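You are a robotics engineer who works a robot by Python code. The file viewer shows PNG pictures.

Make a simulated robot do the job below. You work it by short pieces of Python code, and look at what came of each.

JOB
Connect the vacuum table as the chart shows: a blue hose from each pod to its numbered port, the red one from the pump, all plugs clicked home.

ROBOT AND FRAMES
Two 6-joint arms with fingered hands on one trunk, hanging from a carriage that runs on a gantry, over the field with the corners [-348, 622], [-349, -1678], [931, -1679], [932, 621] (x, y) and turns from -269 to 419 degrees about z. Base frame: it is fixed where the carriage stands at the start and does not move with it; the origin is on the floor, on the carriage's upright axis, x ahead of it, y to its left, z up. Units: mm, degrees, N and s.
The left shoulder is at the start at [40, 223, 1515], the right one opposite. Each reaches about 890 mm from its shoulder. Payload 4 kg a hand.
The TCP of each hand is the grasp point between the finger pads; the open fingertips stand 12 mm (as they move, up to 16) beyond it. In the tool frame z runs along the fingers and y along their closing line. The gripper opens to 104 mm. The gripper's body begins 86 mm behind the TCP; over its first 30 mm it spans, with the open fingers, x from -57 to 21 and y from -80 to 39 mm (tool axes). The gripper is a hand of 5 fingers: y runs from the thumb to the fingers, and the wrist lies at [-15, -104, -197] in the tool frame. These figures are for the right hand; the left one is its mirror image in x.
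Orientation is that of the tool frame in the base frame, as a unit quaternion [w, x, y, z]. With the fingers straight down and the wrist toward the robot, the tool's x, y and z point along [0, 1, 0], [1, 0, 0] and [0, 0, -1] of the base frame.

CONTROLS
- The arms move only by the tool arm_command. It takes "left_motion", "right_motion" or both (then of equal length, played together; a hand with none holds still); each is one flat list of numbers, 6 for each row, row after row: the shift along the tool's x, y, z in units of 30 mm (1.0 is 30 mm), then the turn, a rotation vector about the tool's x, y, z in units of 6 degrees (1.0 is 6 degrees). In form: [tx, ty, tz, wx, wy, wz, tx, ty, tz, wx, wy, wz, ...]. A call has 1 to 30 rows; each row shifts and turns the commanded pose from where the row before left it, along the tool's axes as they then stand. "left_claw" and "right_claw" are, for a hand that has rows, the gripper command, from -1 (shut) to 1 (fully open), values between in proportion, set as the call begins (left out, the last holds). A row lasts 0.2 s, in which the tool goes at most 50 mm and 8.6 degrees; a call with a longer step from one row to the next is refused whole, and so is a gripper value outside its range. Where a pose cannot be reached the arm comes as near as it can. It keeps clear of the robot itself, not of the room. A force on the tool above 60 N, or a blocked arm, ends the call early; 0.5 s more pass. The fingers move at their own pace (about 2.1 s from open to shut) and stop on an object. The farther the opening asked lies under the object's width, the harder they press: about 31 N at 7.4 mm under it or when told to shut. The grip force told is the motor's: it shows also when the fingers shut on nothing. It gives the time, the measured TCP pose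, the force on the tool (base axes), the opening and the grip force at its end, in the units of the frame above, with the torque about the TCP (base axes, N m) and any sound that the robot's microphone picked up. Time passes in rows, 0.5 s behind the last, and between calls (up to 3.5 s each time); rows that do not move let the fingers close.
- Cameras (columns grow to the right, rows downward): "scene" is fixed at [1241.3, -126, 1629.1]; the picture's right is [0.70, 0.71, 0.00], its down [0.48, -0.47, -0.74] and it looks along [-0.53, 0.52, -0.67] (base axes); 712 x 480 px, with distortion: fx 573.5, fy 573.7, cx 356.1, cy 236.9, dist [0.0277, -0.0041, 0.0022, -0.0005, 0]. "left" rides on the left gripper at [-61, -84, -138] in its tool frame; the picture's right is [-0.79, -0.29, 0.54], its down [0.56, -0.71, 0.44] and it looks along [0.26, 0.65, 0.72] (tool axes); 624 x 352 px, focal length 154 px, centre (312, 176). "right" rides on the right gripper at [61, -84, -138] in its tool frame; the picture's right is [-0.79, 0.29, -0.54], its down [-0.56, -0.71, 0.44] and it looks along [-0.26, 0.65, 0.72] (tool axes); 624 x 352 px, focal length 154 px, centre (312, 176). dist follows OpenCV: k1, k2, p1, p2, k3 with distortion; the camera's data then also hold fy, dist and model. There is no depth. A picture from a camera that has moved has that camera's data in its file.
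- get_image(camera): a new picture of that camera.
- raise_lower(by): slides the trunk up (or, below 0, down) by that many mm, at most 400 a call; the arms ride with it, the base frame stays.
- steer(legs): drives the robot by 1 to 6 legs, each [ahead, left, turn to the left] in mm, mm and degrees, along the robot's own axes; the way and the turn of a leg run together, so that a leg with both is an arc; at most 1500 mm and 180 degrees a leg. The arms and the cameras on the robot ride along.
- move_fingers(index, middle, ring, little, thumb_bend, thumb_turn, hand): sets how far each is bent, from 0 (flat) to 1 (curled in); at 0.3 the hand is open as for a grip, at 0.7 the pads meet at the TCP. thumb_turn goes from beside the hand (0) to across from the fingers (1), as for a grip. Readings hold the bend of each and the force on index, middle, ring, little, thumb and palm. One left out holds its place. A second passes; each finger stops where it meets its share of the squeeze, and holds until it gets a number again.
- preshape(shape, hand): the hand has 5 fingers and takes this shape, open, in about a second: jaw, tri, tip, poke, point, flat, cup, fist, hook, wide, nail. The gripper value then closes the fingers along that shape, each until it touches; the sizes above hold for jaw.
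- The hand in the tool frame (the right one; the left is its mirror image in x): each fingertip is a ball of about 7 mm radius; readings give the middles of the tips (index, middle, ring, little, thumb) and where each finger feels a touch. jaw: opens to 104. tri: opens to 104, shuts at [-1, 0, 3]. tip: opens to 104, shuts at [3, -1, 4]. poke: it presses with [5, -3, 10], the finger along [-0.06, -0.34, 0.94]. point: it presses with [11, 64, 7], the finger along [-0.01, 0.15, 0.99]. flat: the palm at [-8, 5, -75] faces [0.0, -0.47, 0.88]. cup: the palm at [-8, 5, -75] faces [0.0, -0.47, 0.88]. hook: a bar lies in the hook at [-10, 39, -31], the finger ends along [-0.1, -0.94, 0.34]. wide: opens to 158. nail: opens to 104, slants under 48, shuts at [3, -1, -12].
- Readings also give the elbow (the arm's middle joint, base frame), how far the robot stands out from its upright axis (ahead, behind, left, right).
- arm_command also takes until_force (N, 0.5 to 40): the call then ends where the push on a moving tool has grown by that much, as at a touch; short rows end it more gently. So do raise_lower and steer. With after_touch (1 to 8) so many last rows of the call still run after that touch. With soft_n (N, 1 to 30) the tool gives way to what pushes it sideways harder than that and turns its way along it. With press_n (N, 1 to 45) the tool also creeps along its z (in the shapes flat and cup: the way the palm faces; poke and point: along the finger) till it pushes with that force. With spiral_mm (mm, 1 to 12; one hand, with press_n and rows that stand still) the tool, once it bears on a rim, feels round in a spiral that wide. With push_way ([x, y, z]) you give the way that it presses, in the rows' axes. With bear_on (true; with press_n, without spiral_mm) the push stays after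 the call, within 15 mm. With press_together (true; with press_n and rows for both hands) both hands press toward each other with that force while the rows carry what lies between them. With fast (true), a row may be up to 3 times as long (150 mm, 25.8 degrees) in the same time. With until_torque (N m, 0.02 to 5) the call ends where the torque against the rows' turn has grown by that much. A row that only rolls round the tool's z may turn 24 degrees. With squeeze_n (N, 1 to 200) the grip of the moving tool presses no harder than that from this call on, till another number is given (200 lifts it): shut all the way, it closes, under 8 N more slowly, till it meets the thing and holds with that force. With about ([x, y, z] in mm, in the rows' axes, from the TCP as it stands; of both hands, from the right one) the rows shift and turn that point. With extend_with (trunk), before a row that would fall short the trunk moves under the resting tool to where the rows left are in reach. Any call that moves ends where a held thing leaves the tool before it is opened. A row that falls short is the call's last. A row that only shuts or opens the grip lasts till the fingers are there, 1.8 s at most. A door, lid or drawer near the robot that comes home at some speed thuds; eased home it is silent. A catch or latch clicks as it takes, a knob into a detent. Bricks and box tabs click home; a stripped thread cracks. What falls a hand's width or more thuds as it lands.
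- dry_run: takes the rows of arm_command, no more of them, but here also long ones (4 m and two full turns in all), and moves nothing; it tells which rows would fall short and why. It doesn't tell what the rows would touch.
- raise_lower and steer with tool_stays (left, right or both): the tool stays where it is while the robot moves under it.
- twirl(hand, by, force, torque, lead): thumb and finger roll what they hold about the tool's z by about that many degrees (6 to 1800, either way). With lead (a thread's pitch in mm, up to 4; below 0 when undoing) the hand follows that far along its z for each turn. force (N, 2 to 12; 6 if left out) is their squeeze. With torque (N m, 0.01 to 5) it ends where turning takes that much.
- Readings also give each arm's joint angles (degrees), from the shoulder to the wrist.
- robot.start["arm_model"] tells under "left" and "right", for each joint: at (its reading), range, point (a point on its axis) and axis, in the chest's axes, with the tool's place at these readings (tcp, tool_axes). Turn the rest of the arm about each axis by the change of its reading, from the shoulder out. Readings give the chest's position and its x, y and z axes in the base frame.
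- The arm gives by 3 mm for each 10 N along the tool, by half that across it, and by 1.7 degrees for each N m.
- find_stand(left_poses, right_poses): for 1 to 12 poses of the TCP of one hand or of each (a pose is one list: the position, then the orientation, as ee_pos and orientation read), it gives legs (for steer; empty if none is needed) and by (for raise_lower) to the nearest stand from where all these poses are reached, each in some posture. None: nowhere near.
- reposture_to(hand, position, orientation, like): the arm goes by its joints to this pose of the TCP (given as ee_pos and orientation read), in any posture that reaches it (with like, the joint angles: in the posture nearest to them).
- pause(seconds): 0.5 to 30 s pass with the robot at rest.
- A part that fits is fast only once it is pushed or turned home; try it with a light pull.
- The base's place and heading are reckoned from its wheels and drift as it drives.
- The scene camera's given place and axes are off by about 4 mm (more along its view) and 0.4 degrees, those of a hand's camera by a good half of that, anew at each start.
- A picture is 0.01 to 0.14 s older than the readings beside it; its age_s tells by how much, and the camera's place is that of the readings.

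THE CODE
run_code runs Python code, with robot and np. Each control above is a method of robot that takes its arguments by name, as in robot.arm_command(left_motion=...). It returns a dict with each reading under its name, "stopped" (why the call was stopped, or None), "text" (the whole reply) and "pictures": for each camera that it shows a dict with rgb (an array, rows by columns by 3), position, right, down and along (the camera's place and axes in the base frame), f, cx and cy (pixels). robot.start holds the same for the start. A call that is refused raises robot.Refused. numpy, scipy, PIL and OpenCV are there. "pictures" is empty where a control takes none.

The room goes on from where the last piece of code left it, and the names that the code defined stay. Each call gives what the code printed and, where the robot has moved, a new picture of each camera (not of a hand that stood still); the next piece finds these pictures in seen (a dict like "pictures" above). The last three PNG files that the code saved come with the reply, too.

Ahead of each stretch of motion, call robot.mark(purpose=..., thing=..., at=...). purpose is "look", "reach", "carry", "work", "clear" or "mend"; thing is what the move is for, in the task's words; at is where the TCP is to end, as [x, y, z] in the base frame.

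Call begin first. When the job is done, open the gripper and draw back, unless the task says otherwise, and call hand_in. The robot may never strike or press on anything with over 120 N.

Request:
begin()

```text
The code runs in /workdir/runs/start0.
time_s: 0.0
left_ee_pos: [337.2, 457.7, 1048.0]
left_orientation: [0.0, 0.707, 0.707, 0.0]
left_contact_force: [1.0, 0.4, 1.2]
left_moment: [-0.02, -0.04, 0.0]
left_gripper_width: 103.7
left_grasp_force: 0.0
left_shape: jaw
left_bend: [0.3, 0.3, 0.3, 0.3, 0.3, 0.98]
left_finger forces: [0.1, 0.0, 0.0, 0.1, 0.0, 0.0]
left_fingertips: [[-10.7, 58.0, 2.4], [10.1, 60.0, 4.1], [30.6, 59.2, -0.1], [55.0, 54.9, -18.6], [0.2, -58.7, 2.1]]
left_joint angles: [-44.8, 63.5, 0.0, 116.3, 14.4, -30.7, 50.9]
left_elbow: [-48.1, 528.8, 1386.3]
right_ee_pos: [619.0, 68.9, 951.0]
right_orientation: [-0.001, 0.707, 0.707, 0.0]
right_contact_force: [-0.3, -0.3, -0.3]
right_moment: [0.02, 0.03, 0.0]
right_gripper_width: 103.5
right_grasp_force: 0.1
right_shape: jaw
right_bend: [0.3, 0.3, 0.3, 0.3, 0.3, 0.98]
right_finger forces: [0.0, 0.1, 0.1, 0.0, 0.0, 0.0]
right_fingertips: [[10.6, 58.3, 2.9], [-10.1, 58.7, 4.0], [-31.6, 58.9, 0.4], [-55.1, 54.8, -17.9], [0.2, -59.4, 2.4]]
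right_joint angles: [41.7, -20.7, 0.0, 26.9, 144.5, 37.3, -148.7]
right_elbow: [275.1, -100.9, 1295.2]
trunk travel left (down, up): [-688.0, 112.0]
robot x, y, heading: [-1.1, 1.1, -0.2]
stands out: [695.0, 119.0, 609.0, 295.0]
chest position: [0.4, -1.0, 1515.0]
chest axes: [[1.0, 0.0, 0.0], [0.0, 1.0, 0.0], [0.0, 0.0, 1.0]]
at 0 s; pictures: scene, right, left
```

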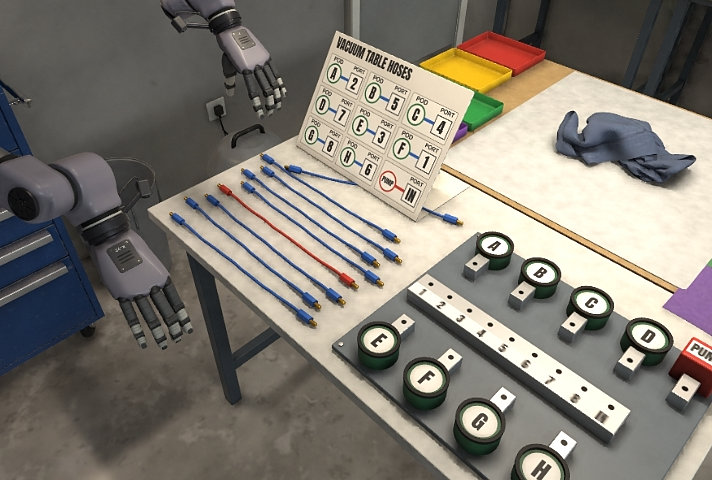

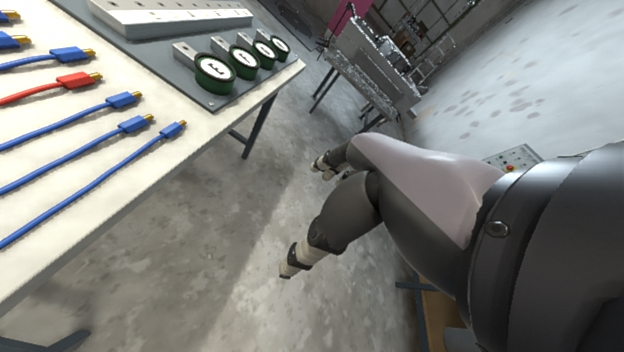

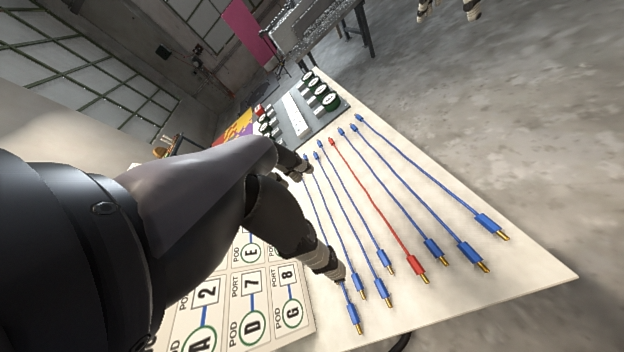

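```python
import numpy as np, cv2, json
from PIL import Image
S=robot.start
print(S.keys())
for k,v in S['pictures'].items():
    print(k,{a:(b if a!='rgb' else b.shape) for a,b in v.items()})
print(json.dumps(S['arm_model'],default=lambda o:np.array(o).tolist()))
print(S['text'])
def up(img,box,f,name):
    x0,y0,x1,y1=box
    c=img[y0:y1,x0:x1]
    c=cv2.resize(c,None,fx=f,fy=f,interpolation=cv2.INTER_CUBIC)
    Image.fromarray(c).save(name)
sc=S['pictures']['scene']['rgb']
up(sc,(280,20,500,240),5,'a.png')
up(sc,(150,140,480,340),4,'b.png')
up(sc,(320,210,712,480),3.5,'c.png')
```

```text
dict_keys(['stopped', 'text', 'time_s', 'left_ee_pos', 'left_orientation', 'left_contact_force', 'left_moment', 'left_gripper_width', 'left_grasp_force', 'left_shape', 'left_bend', 'left_finger forces', 'left_fingertips', 'left_joint angles', 'left_elbow', 'right_ee_pos', 'right_orientation', 'right_contact_force', 'right_moment', 'right_gripper_width', 'right_grasp_force', 'right_shape', 'right_bend', 'right_finger forces', 'right_fingertips', 'right_joint angles', 'right_elbow', 'trunk travel left (down, up)', 'robot x, y, heading', 'stands out', 'chest position', 'chest axes', 'pictures', 'arm_model'])
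scene {'position': array([1241.3, -126. , 1629.1]), 'right': array([0.7039, 0.7103, 0.    ]), 'down': array([ 0.4767, -0.4725, -0.7413]), 'along': array([-0.5265,  0.5218, -0.6712]), 'f': 573.5, 'cx': 356.1, 'cy': 236.9, 'fy': 573.7, 'dist': array([ 0.0277, -0.0041,  0.0022, -0.0005,  0.    ]), 'model': 'radial', 'age_s': 0.088, 'rgb': (480, 712, 3)}
right {'position': array([ 535.2,  129.9, 1088.8]), 'right': array([ 0.2889, -0.7887,  0.5427]), 'down': array([-0.7071, -0.5579, -0.4345]), 'along': array([ 0.6455, -0.2581, -0.7188]), 'f': 153.7, 'cx': 312.0, 'cy': 176.0, 'age_s': 0.04, 'rgb': (352, 624, 3)}
left {'position': array([ 253.1,  396.2, 1184.6]), 'right': array([-0.2884, -0.7888, -0.5428]), 'down': array([-0.706 ,  0.5581, -0.436 ]), 'along': array([ 0.6468,  0.2575, -0.7179]), 'f': 153.7, 'cx': 312.0, 'cy': 176.0, 'age_s': 0.034, 'rgb': (352, 624, 3)}
{"left": {"at": [-44.81, 63.54, 0.0, 116.3, 14.39, -30.72, 50.86], "range": [[-66.0, 170.0], [-23.0, 147.0], [0.0, 0.0], [2.0, 144.0], [-164.0, 164.0], [-115.0, 115.0], [-172.0, 172.0]], "point": [[40.0, 152.3, 0.0], [40.0, 223.0, 0.0], [7.6, 315.4, -32.6], [-46.6, 531.1, -130.1], [31.0, 516.2, -196.7], [232.5, 472.3, -270.8], [265.7, 472.3, -314.7]], "axis": [[0.0, -1.0, 0.0], [0.7094, 0.0, -0.7048], [0.0, 0.0, 0.0], [-0.631, -0.4456, -0.6351], [-0.7751, 0.3966, 0.4918], [-0.6193, -0.631, -0.4672], [-0.6024, 0.0003, 0.7982]], "slides": [false, false, false, false, false, false, false], "tcp": [337.1, 457.3, -468.0], "tool_axes": [[0.0003, 1.0, -0.0001], [1.0, -0.0003, 0.0008], [0.0008, -0.0001, -1.0]]}, "right": {"at": [41.66, -20.7, 0.0, 26.85, 144.47, 37.33, -148.66], "range": [[-66.0, 170.0], [-23.0, 147.0], [0.0, 0.0], [2.0, 144.0], [-164.0, 164.0], [-115.0, 115.0], [-172.0, 172.0]], "point": [[40.0, -152.4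, 0.0], [40.0, -223.0, 0.0], [104.2, -186.5, -72.1], [276.6, -101.3, -220.4], [353.1, -65.3, -279.8], [514.5, 54.4, -367.3], [547.6, 54.4, -411.2]], "axis": [[0.0, -1.0, 0.0], [-0.7471, 0.0, -0.6647], [0.0, 0.0, 0.0], [0.235, -0.9354, -0.2641], [0.8922, 0.3154, -0.3233], [-0.4154, 0.8541, -0.3131], [0.6019, 0.0, -0.7986]], "slides": [false, false, false, false, false, false, false], "tcp": [619.0, 69.4, -564.5], "tool_axes": [[0.0, 1.0, 0.0], [1.0, 0.0, 0.0001], [0.0001, 0.0, -1.0]]}}
time_s: 0.0
left_ee_pos: [337.2, 457.7, 1048.0]
left_orientation: [0.0, 0.707, 0.707, 0.0]
left_contact_force: [1.0, 0.4, 1.2]
left_moment: [-0.02, -0.04, 0.0]
left_gripper_width: 103.7
left_grasp_force: 0.0
left_shape: jaw
left_bend: [0.3, 0.3, 0.3, 0.3, 0.3, 0.98]
left_finger forces: [0.1, 0.0, 0.0, 0.1, 0.0, 0.0]
left_fingertips: [[-10.7, 58.0, 2.4], [10.1, 60.0, 4.1], [30.6, 59.2, -0.1], [55.0, 54.9, -18.6], [0.2, -58.7, 2.1]]
left_joint angles: [-44.8, 63.5, 0.0, 116.3, 14.4, -30.7, 50.9]
left_elbow: [-48.1, 528.8, 1386.3]
right_ee_pos: [619.0, 68.9, 951.0]
right_orientation: [-0.001, 0.707, 0.707, 0.0]
right_contact_force: [-0.3, -0.3, -0.3]
right_moment: [0.02, 0.03, 0.0]
right_gripper_width: 103.5
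right_grasp_force: 0.1
right_shape: jaw
right_bend: [0.3, 0.3, 0.3, 0.3, 0.3, 0.98]
right_finger forces: [0.0, 0.1, 0.1, 0.0, 0.0, 0.0]
right_fingertips: [[10.6, 58.3, 2.9], [-10.1, 58.7, 4.0], [-31.6, 58.9, 0.4], [-55.1, 54.8, -17.9], [0.2, -59.4, 2.4]]
right_joint angles: [41.7, -20.7, 0.0, 26.9, 144.5, 37.3, -148.7]
right_elbow: [275.1, -100.9, 1295.2]
trunk travel left (down, up): [-688.0, 112.0]
robot x, y, heading: [-1.1, 1.1, -0.2]
stands out: [695.0, 119.0, 609.0, 295.0]
chest position: [0.4, -1.0, 1515.0]
chest axes: [[1.0, 0.0, 0.0], [0.0, 1.0, 0.0], [0.0, 0.0, 1.0]]
at 0 s; pictures: a.png, b.png, c.png
```

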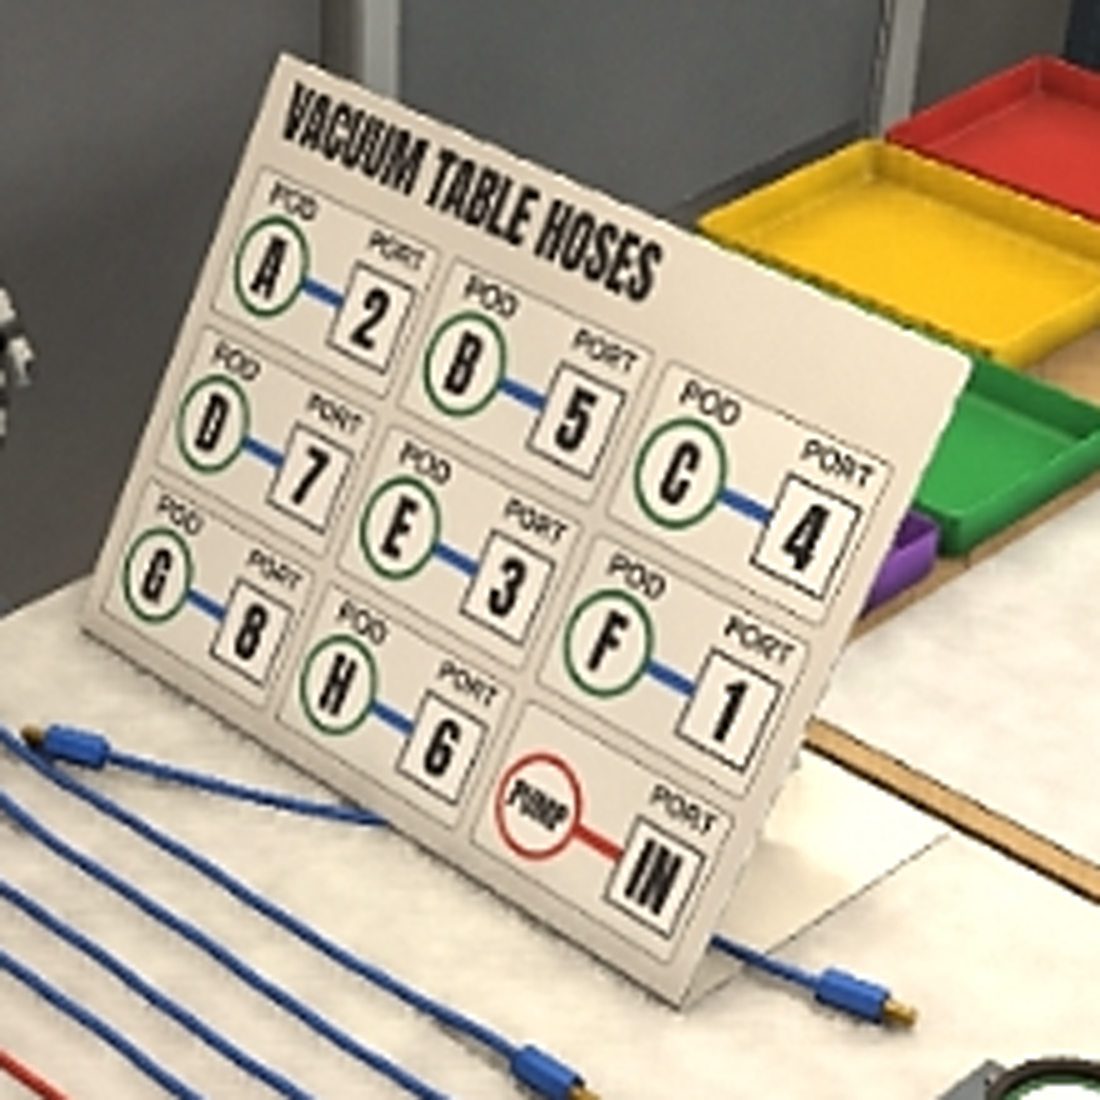

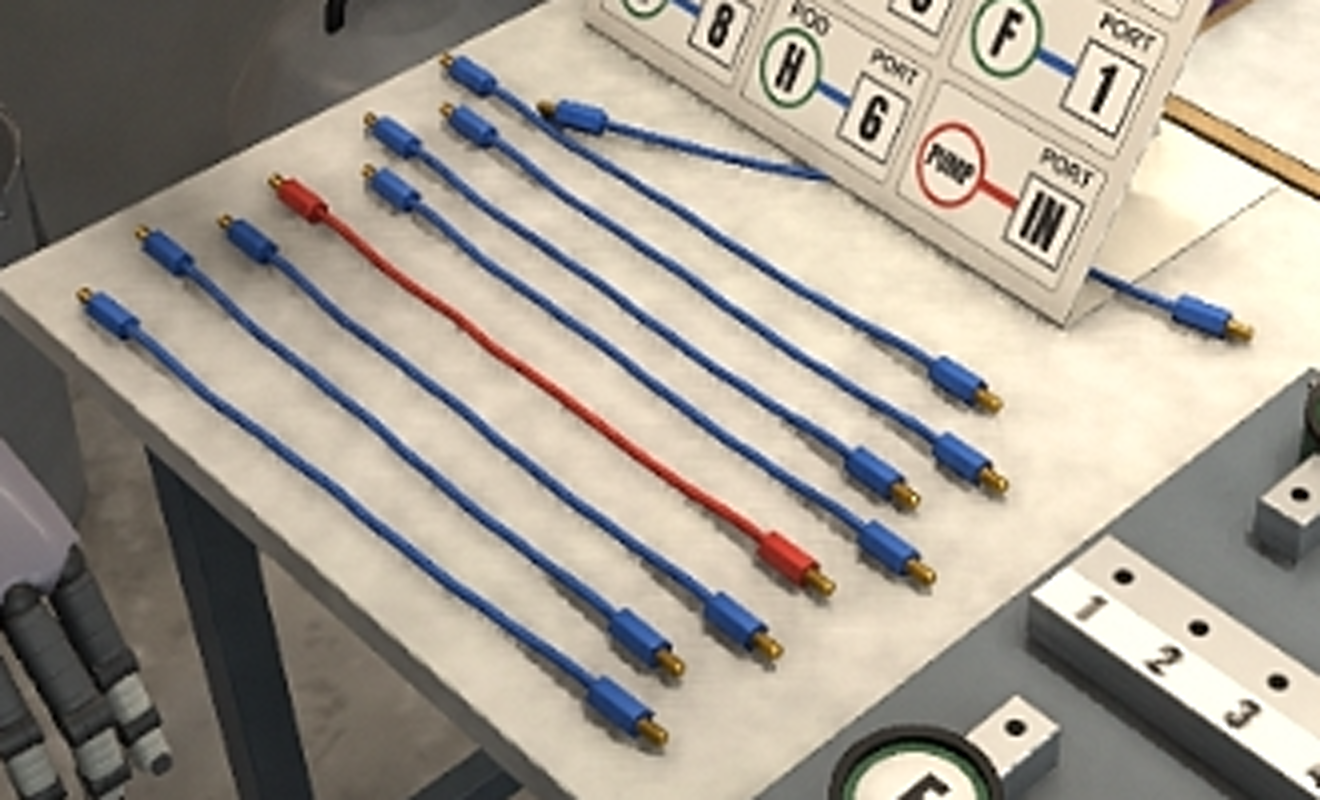

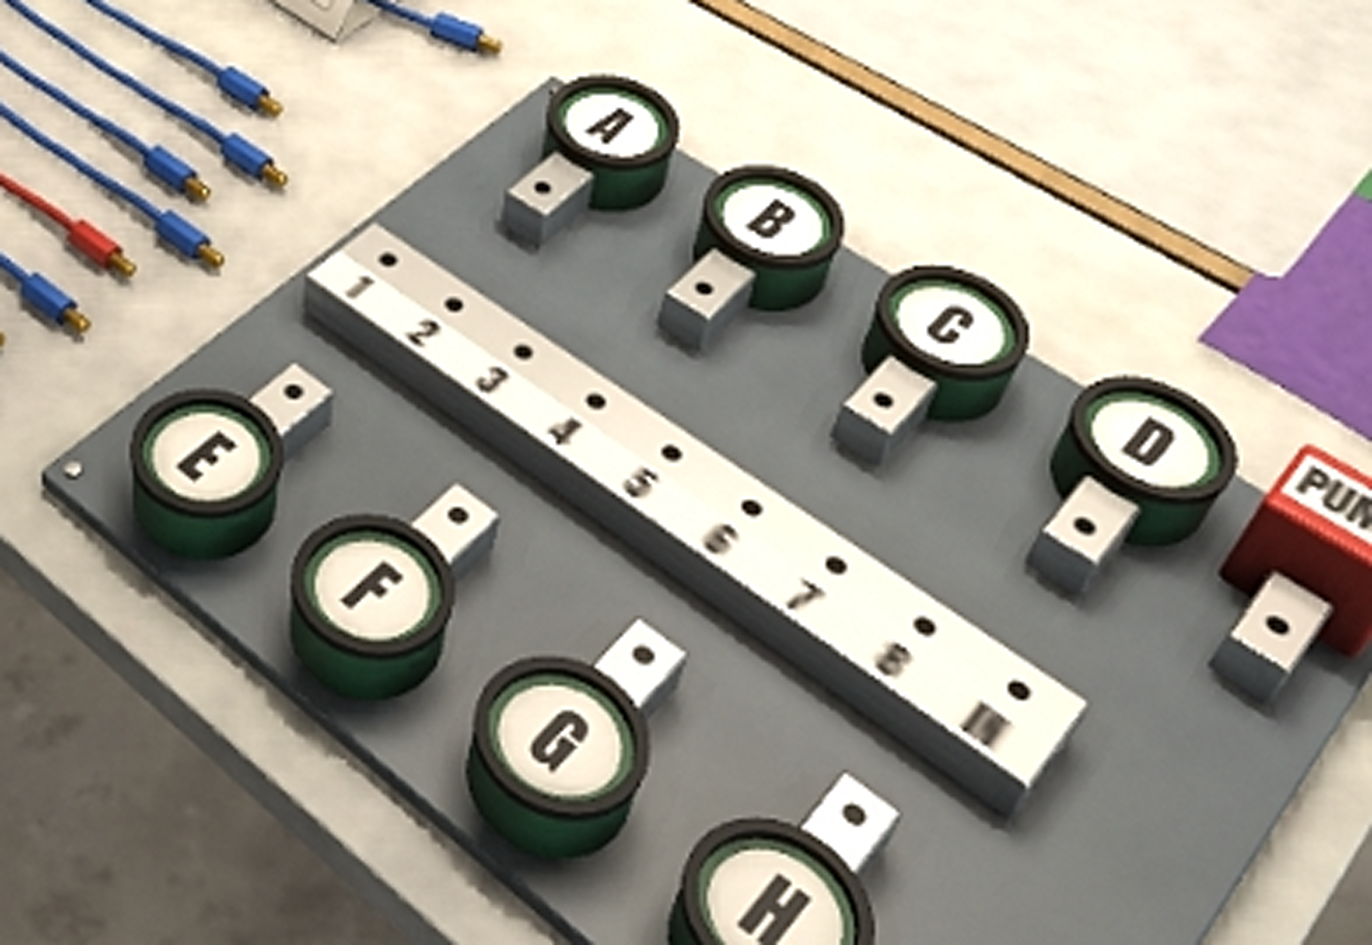

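```python
L0=S['pictures']['left'];R0=S['pictures']['right'];C0=S['pictures']['scene']
up(L0['rgb'],(280,190,600,352),4,'a.png')
up(L0['rgb'],(240,60,400,200),8,'b.png')
up(R0['rgb'],(0,0,320,180),4,'c.png')
```

```text
at 0 s; pictures: a.png, b.png, c.png
```

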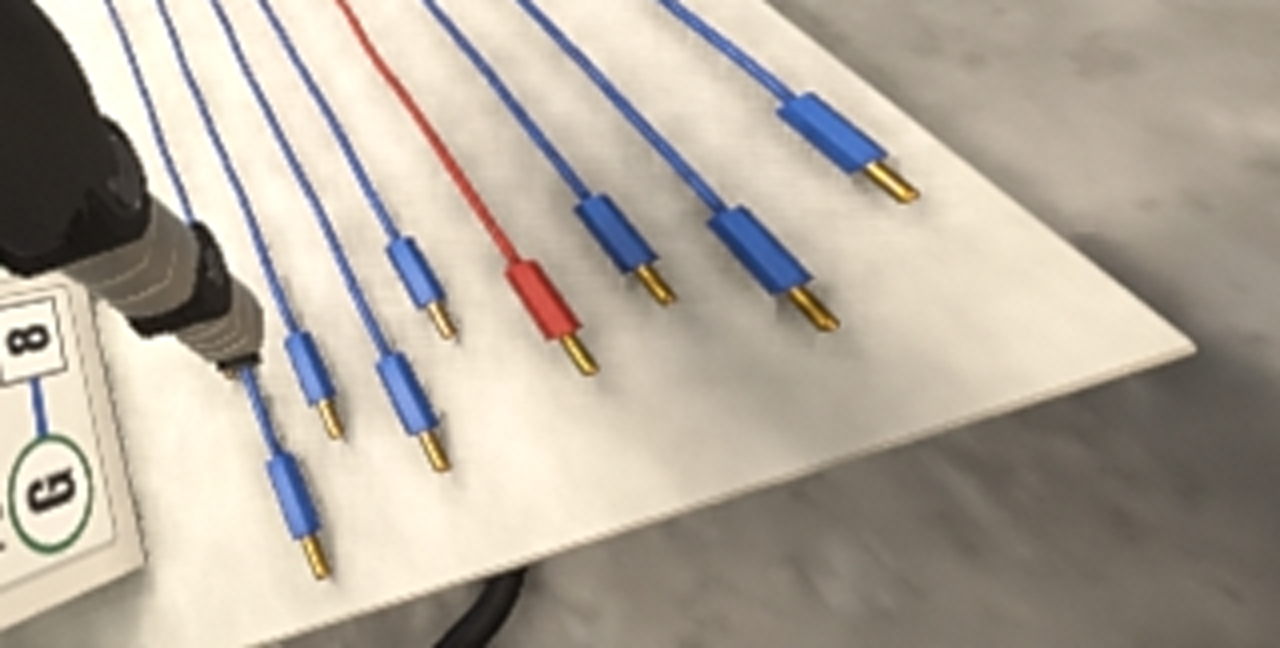

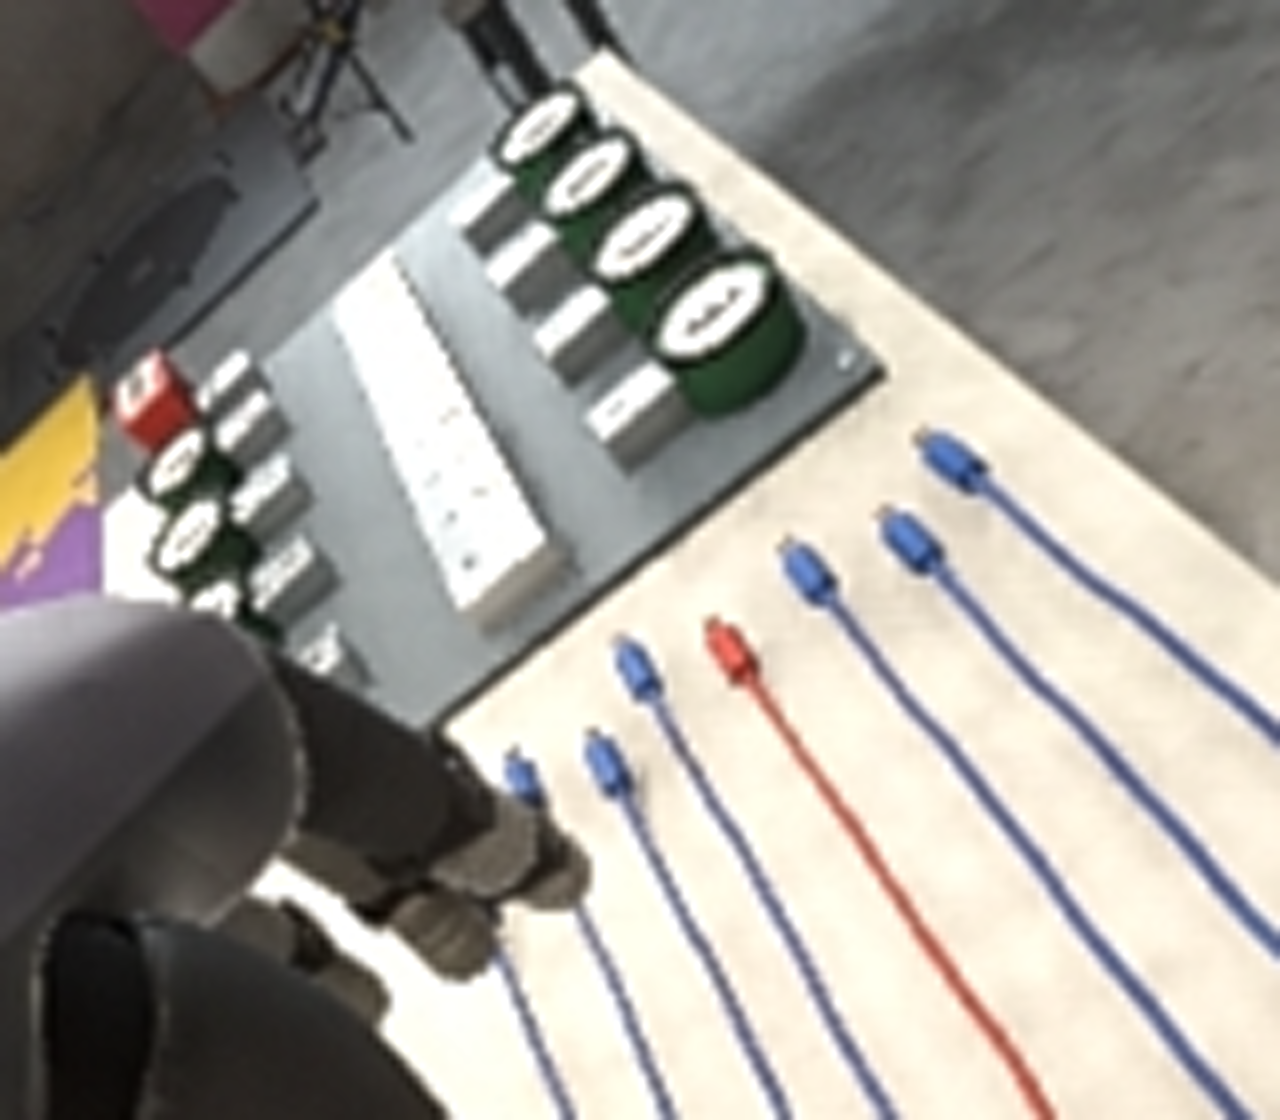

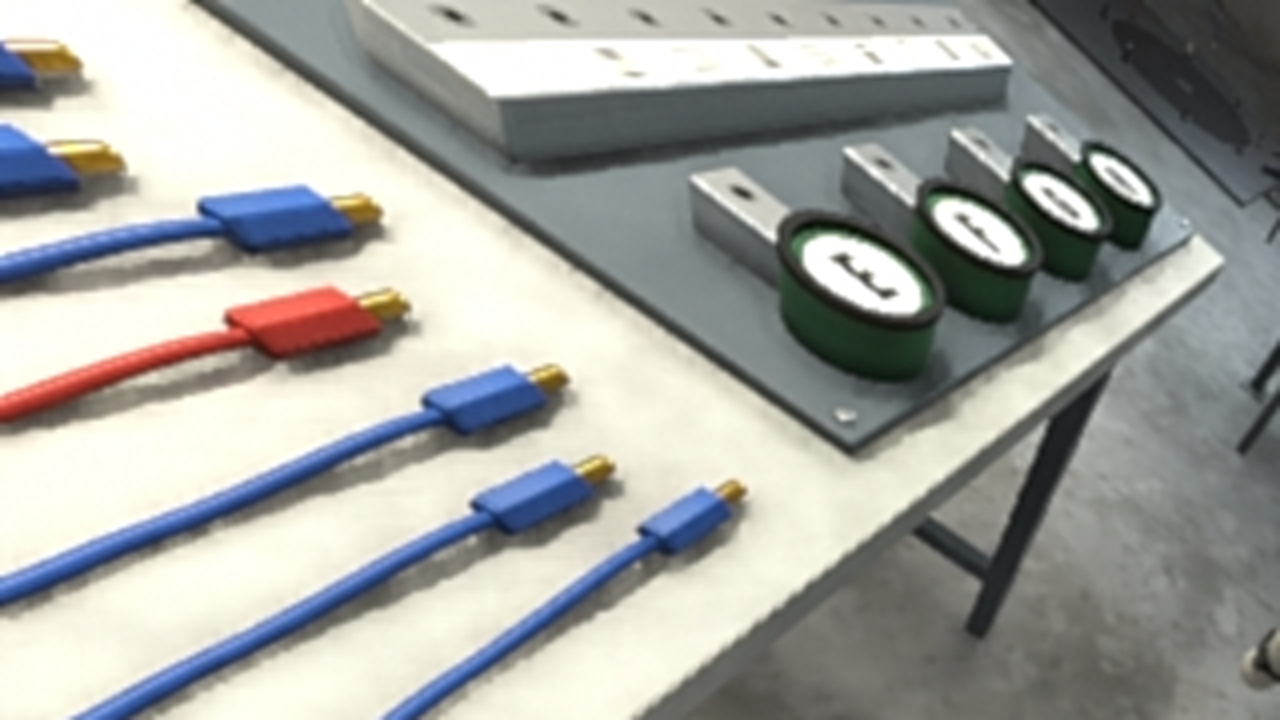

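```python
from scipy.spatial.transform import Rotation as Rot
from scipy.optimize import least_squares
np.set_printoptions(precision=1,suppress=True,linewidth=160)
def camR(c):
    M=np.array([c['right'],c['down'],c['along']],float).T
    u,s,vt=np.linalg.svd(M); return u@vt
def K(c): return np.array([[c['f'],0,c['cx']],[0,c.get('fy',c['f']),c['cy']],[0,0,1.]])
def dist(c): return np.array(c.get('dist',np.zeros(5)),float)
def ray(c,uv):
    p=cv2.undistortPoints(np.array([[uv]],float),K(c),dist(c))[0,0]
    d=camR(c)@np.array([p[0],p[1],1.]); return np.array(c['position'],float),d/np.linalg.norm(d)
def proj(c,P):
    P=np.atleast_2d(np.array(P,float)); Q=(P-np.array(c['position']))@camR(c)
    uv,_=cv2.projectPoints(Q,np.zeros(3),np.zeros(3),K(c),dist(c)); return uv[:,0,:].squeeze()
def onz(c,uv,z):
    o,d=ray(c,uv); return o+d*(z-o[2])/d[2]
def tri(obs):
    A=np.zeros((3,3));b=np.zeros(3)
    for c,uv in obs:
        o,d=ray(c,uv);M=np.eye(3)-np.outer(d,d);A+=M;b+=M@o
    P=np.linalg.solve(A,b)
    return P,[np.round(proj(c,P)-np.array(uv),1).tolist() for c,uv in obs]
def px(box0,f,p): return (box0[0]+(p[0]+.5)/f-.5, box0[1]+(p[1]+.5)/f-.5)
sb=lambda p:px((150,140),4,p); scc=lambda p:px((320,210),3.5,p)
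la=lambda p:px((280,190),4,p); lb=lambda p:px((240,60),8,p); rc=lambda p:px((0,0),4,p)
# far plugs (body centres)
for s,r,l in [((620,705),(688,520),(955,460)),((640,638),(533,497),(912,541)),((735,620),(485,398),(810,574)),((788,558),(303,322),(732,652)),((890,546),(275,216),(638,670))]:
    print('far',*tri([(C0,sb(s)),(R0,rc(r)),(L0,lb(l))]))
for s,l in [((112,314),(833,133)),((168,252),(762,250)),((251,240),(616,233)),((303,199),(543,299)),((394,189),(415,272)),((396,136),(408,392)),((472,125),(310,368)),((471,76),(293,495))]:
    print('near',*tri([(C0,sb(s)),(L0,la(l))]))
print('table corner',*tri([(C0,sb((-6,275))),(L0,la((1195,347)))]))
for n,s,r in [('1',(388,259),(452,15)),('2',(454,304),(556,15)),('3',(523,351),(644,17)),('E',(293,391),(741,190)),('F',(458,514),(882,163))]:
    print(n,*tri([(C0,scc(s)),(R0,rc(r))]))
print('plate corner',*tri([(C0,scc((43,475))),(R0,rc((852,445))),(L0,lb((884,368)))]))
```

```text
far [687.  291.7 810.3] [[0.8, -0.1], [-0.5, 0.5], [0.3, -0.3]]
far [661.8 326.2 809.9] [[0.9, -0.5], [0.1, 0.4], [0.4, -0.2]]
far [685.4 366.3 809.9] [[1.0, -0.4], [-0.3, 0.9], [0.3, -0.4]]
far [673.8 412.5 810.1] [[0.9, -0.5], [-0.2, 0.5], [0.4, -0.2]]
far [703.6 453.3 810.4] [[0.6, -0.4], [-0.3, 0.6], [0.2, -0.2]]
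near [278.8 275.3 810.4] [[0.1, 0.0], [0.2, 0.0]]
near [253.3 326.8 810.5] [[-0.1, 0.0], [-0.2, -0.0]]
near [277.5 366.7 810.5] [[0.1, -0.0], [0.1, 0.0]]
near [266.4 409.8 810.5] [[-0.1, 0.0], [-0.1, -0.0]]
near [295.9 454.2 810.4] [[0.2, -0.1], [0.3, 0.0]]
near [254.3 485.8 810.7] [[-0.2, 0.1], [-0.2, -0.0]]
near [277.5 526.1 810.6] [[0.1, -0.0], [0.1, 0.0]]
near [234.7 559.3 809.9] [[0.2, -0.1], [0.3, 0.0]]
table corner [191.7 250.1 802.2] [[-0.3, -0.1], [-1.0, -0.2]]
1 [814.5 493.7 843.1] [[0.2, -0.6], [0.9, 1.0]]
2 [859.1 494.1 842.9] [[0.3, -0.9], [1.0, 1.2]]
3 [903.8 494.  842.8] [[0.3, -0.9], [0.8, 1.1]]
E [839.2 390.4 843.6] [[0.4, -0.9], [0.9, 1.1]]
F [943.3 391.  842.4] [[0.4, -0.9], [0.5, 0.8]]
plate corner [771.3 282.9 809.8] [[1.2, -0.3], [-0.6, 0.8], [0.2, -0.6]]
at 0 s; pictures: none, as the robot has not moved
```

```python
def plan(c,z,xr,yr,s,name=None,grid=50):
    xs=np.arange(xr[0],xr[1],1/s); ys=np.arange(yr[1],yr[0],-1/s)
    X,Y=np.meshgrid(xs,ys); P=np.stack([X.ravel(),Y.ravel(),np.full(X.size,z)],1)
    Q=(P-np.array(c['position']))@camR(c)
    x=Q[:,0]/Q[:,2];y=Q[:,1]/Q[:,2];d=dist(c);r2=x*x+y*y
    k=1+d[0]*r2+d[1]*r2*r2+d[4]*r2**3
    xd=x*k+2*d[2]*x*y+d[3]*(r2+2*x*x); yd=y*k+d[2]*(r2+2*y*y)+2*d[3]*x*y
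    u=(xd*c['f']+c['cx']); v=(yd*c.get('fy',c['f'])+c['cy']); u[Q[:,2]<=0]=-9
    im=cv2.remap(c['rgb'],u.reshape(X.shape).astype('f'),v.reshape(X.shape).astype('f'),cv2.INTER_CUBIC)
    im=np.ascontiguousarray(im)
    if grid:
        for gx in range(int(np.ceil(xr[0]/grid))*grid,int(xr[1]),grid):
            i=int((gx-xr[0])*s); im[:,i]=(im[:,i]*0.6+np.array([0,100,0])).astype('uint8'); cv2.putText(im,str(gx),(i+2,12),0,0.4,(255,0,255),1)
        for gy in range(int(np.ceil(yr[0]/grid))*grid,int(yr[1]),grid):
            j=min(int((yr[1]-gy)*s),im.shape[0]-1); im[j]=(im[j]*0.6+np.array([0,100,0])).astype('uint8'); cv2.putText(im,str(gy),(2,j-2),0,0.4,(255,0,255),1)
    if name: Image.fromarray(im).save(name)
    return im
plan(C0,808,(170,800),(230,800),2.2,'a.png')
plan(C0,842,(740,1330),(250,750),2.4,'b.png')
plan(L0,808,(170,800),(230,800),2.2,'c.png')
```

```text
at 0 s; pictures: a.png, b.png, c.png
```

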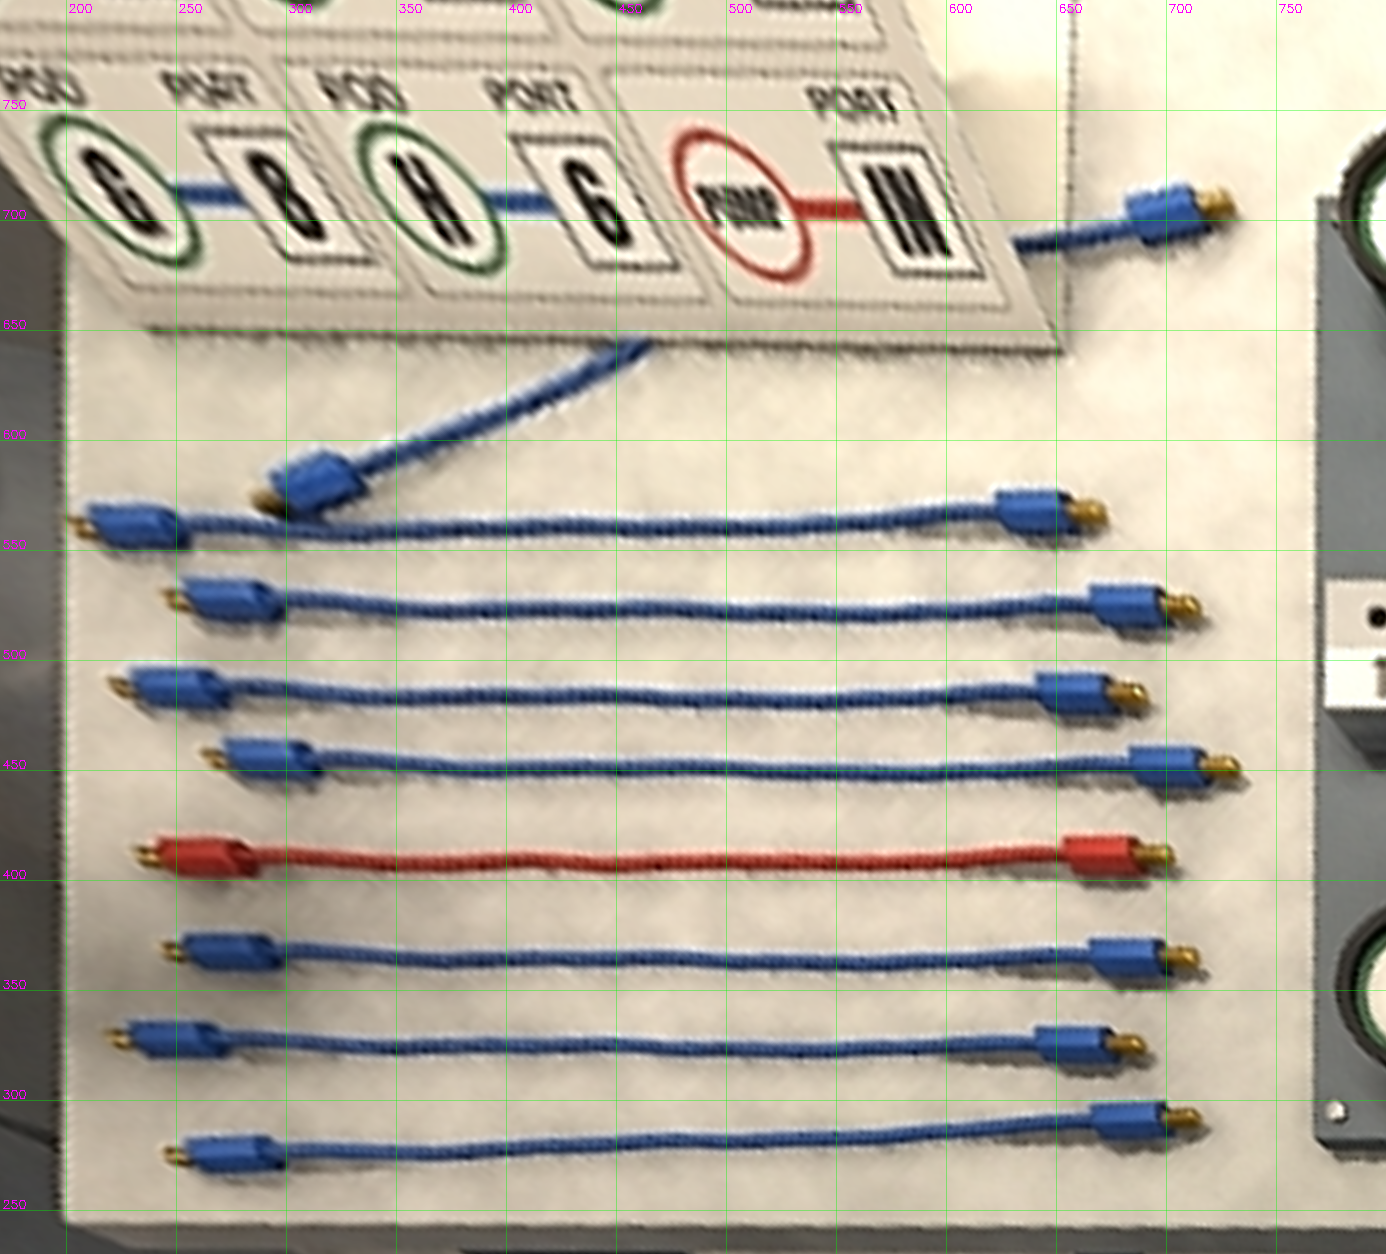

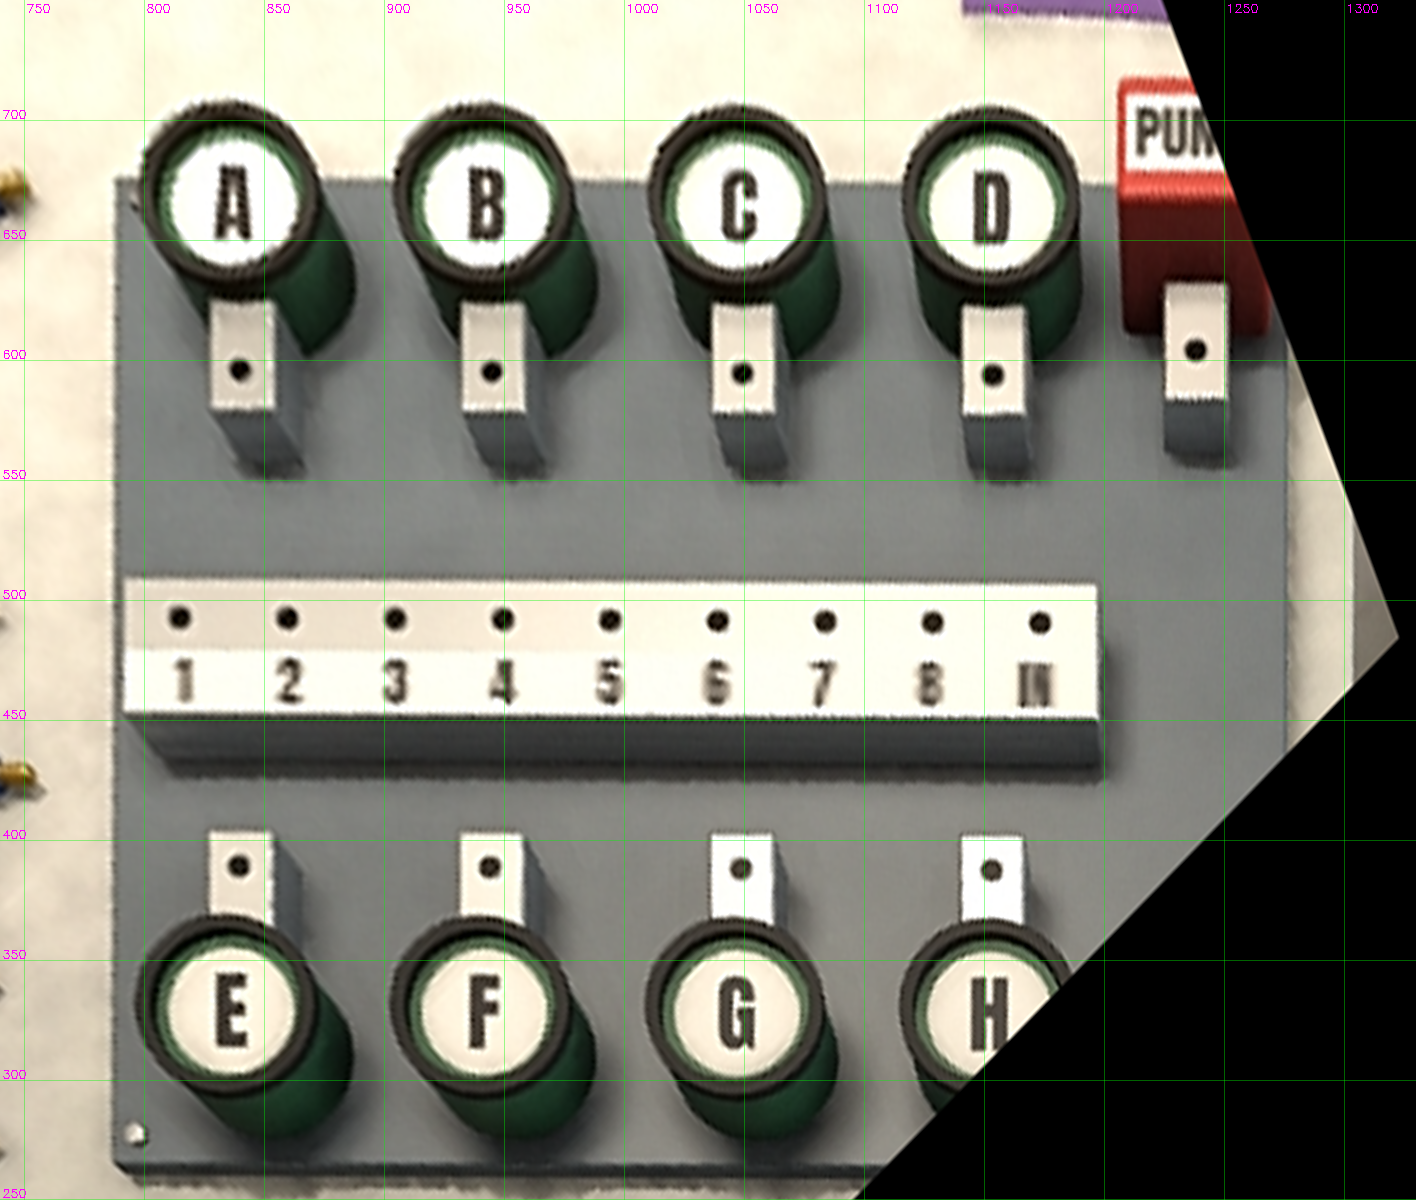

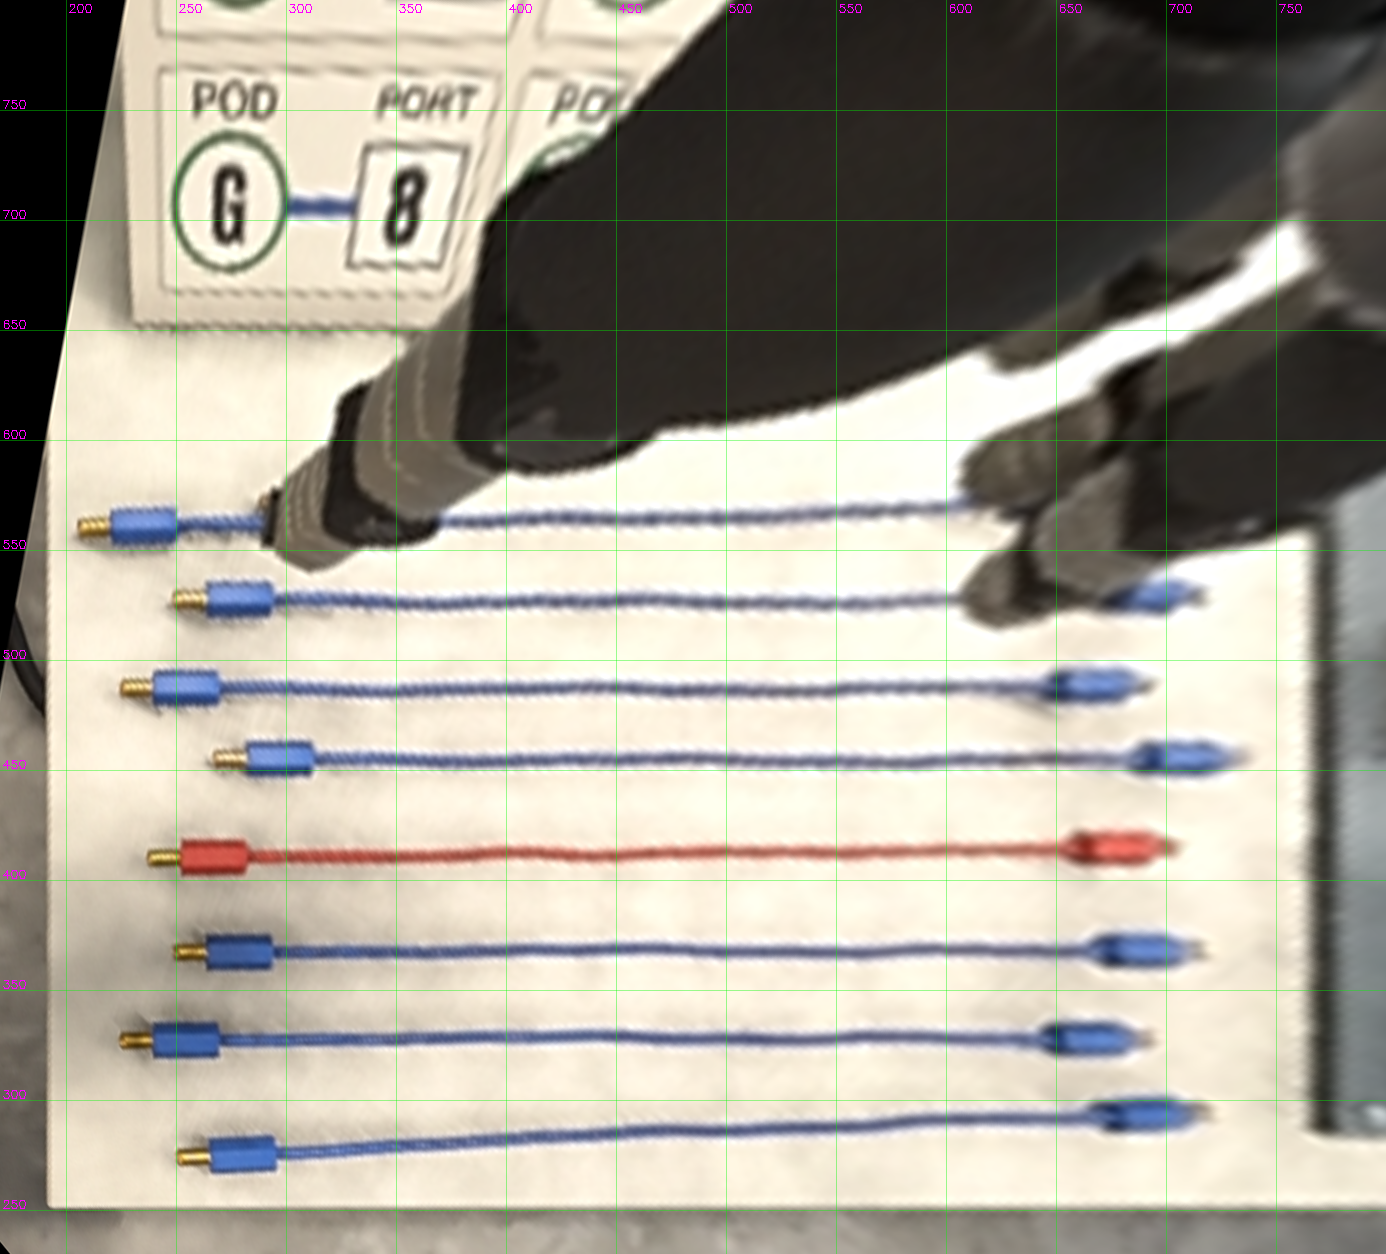

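```python
AM=S['arm_model']
IDX=[0,1,3,4,5,6]
def rotv(a,t):
    a=np.asarray(a,float);a=a/np.linalg.norm(a);Kx=np.array([[0,-a[2],a[1]],[a[2],0,-a[0]],[-a[1],a[0],0]]);t=np.radians(t)
    return np.eye(3)+np.sin(t)*Kx+(1-np.cos(t))*Kx@Kx
MD={}
for h in('left','right'):
    m=AM[h]
    T=np.array(m['tool_axes'],float).T; u,s,vt=np.linalg.svd(T)
    MD[h]=dict(at=np.array(m['at'])[IDX],rng=np.array(m['range'])[IDX],pt=np.array(m['point'])[IDX],ax=np.array(m['axis'])[IDX],tcp=np.array(m['tcp']),R=u@vt)
def fk(h,q,full=False):
    m=MD[h];R=np.eye(3);t=np.zeros(3);pts=[];axs=[]
    for i in range(6):
        p=R@m['pt'][i]+t; a=R@m['ax'][i]; pts.append(p);axs.append(a/np.linalg.norm(a))
        Ri=rotv(a,q[i]-m['at'][i]); R=Ri@R; t=Ri@(t-p)+p
    P=R@m['tcp']+t;RR=R@m['R']
    return (P,RR,np.array(pts),np.array(axs)) if full else (P,RR)
def ik(h,P,R,q0,it=60):
    q=np.array(q0,float);m=MD[h]
    for k in range(it):
        p,r,pts,axs=fk(h,q,True)
        e=np.r_[P-p,200*Rot.from_matrix(R@r.T).as_rotvec()]
        if np.linalg.norm(e)<0.05:break
        J=np.vstack([np.cross(axs,p-pts).T,200*axs.T])
        dq=np.degrees(np.linalg.solve(J.T@J+4*np.eye(6),J.T@e))
        dq*=min(1,25/np.abs(dq).max()); q=np.clip(q+dq,m['rng'][:,0],m['rng'][:,1])
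    return q,np.linalg.norm(e)
def margin(h,q): r=MD[h]['rng']; return np.minimum(q-r[:,0],r[:,1]-q).min()
rng=np.random.default_rng(0)
def iks(h,P,R,n=14):
    out=[];r=MD[h]['rng']
    for k in range(n):
        q,e=ik(h,P,R,rng.uniform(r[:,0]*.8,r[:,1]*.8))
        if e<0.5 and not any(np.abs(q-o).max()<2 for o in out): out.append(q)
    return out
def tochest(st,P,R):
    Rz=rotv([0,0,1],st[2]); return Rz.T@(np.array(P,float)-np.array([st[0],st[1],st[3]])),Rz.T@R
SG={'right':-1,'left':1}
def Rgrip(h,pin,y,th):
    # tool frame whose pin lies at (SG*sin th,0,cos th), closing line y
    pin=np.array(pin,float);pin/=np.linalg.norm(pin);y=np.array(y,float);y-=pin*(y@pin);y/=np.linalg.norm(y)
    pt=np.array([SG[h]*np.sin(np.radians(th)),0,np.cos(np.radians(th))]);yt=np.array([0,1.,0])
    return np.array([pin,y,np.cross(pin,y)]).T@np.array([pt,yt,np.cross(pt,yt)])
def yv(psi): return np.array([np.cos(np.radians(psi)),np.sin(np.radians(psi)),0])
for h in('left','right'): print(h,fk(h,np.zeros(6),True)[2])
for th in (35,45):
  for st in [(480,-100,90,1400),(480,-200,90,1300),(480,0,90,1450)]:
    print(th,st)
    for h,P,pin in (('left',(279,400,810),(-1,0,0)),('right',(687,400,810),(1,0,0))):
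        for q in iks(h,*tochest(st,P,Rgrip(h,pin,(0,1,0),th))): print('  ',h,q,round(margin(h,q)))
# pod heights
for n,s,r,l in [('E',(206,453),(860,268),(715,314)),('F',(372,585),(978,234),(650,234))]:
    print(n,*tri([(C0,scc(s)),(R0,rc(r)),(L0,lb(l))]))
up(sc,(90,230,220,370),7,'a.png');up(sc,(190,0,320,130),7,'b.png');up(R0['rgb'],(260,100,460,300),5,'c.png')
```

```text
left [[  40.   152.3    0. ]
 [  40.   223.     0. ]
 [  70.2  223.  -344.1]
 [  40.   223.  -443. ]
 [  40.   285.5 -653. ]
 [  40.   285.6 -708. ]]
right [[  40.  -152.4    0. ]
 [  40.  -223.     0. ]
 [  70.3 -223.  -344.2]
 [  40.  -222.9 -443. ]
 [  40.  -285.5 -653. ]
 [  40.  -285.5 -708. ]]
35 (480, -100, 90, 1400)
   left [   8.   -18.1   69.5   97.4   52.7 -163.5] 5
   left [  11.   -17.3   42.2 -100.2  -53.6   47.2] 6
   right [ 10.6 -16.8  43.  -99.6 -53.1  46.7] 6
35 (480, -200, 90, 1300)
   left [ 24.5 -18.8  42.7 -88.5 -56.5  30.5] 4
   right [ 24.2 -18.3  43.5 -87.9 -56.1  29.9] 5
35 (480, 0, 90, 1450)
   left [  -2.4  -17.    47.2 -108.9  -52.7   57.5] 6
   left [  -5.1  -20.    73.7   87.6   48.9 -153.1] 3
   right [  -2.6  -16.5   47.9 -108.4  -52.1   57.1] 7
45 (480, -100, 90, 1400)
   left [   5.2  -14.7   78.   115.1   50.9 -171.4] 1
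   left [  7.4 -17.7  52.8 -87.6 -47.1  39. ] 5
   right [  7.2 -17.1  53.4 -86.8 -46.7  38.4] 6
45 (480, -200, 90, 1300)
   left [ 22.3 -19.   52.1 -75.2 -53.6  22.6] 4
   right [ 22.1 -18.5  52.8 -74.5 -53.4  21.9] 5
45 (480, 0, 90, 1450)
   left [ -6.3 -17.2  57.6 -97.9 -43.8  50.9] 6
   right [  -8.8  -15.6   83.6  108.1   44.8 -163.2] 7
   right [ -6.5 -16.6  58.1 -97.1 -43.4  50.5] 6
E [838.4 329.3 849. ] [[1.1, -1.2], [0.3, 1.9], [-0.1, -0.5]]
F [942.5 327.2 848.7] [[0.1, -0.6], [0.6, 0.5], [-0.1, 0.2]]
at 0 s; pictures: a.png, b.png, c.png
```

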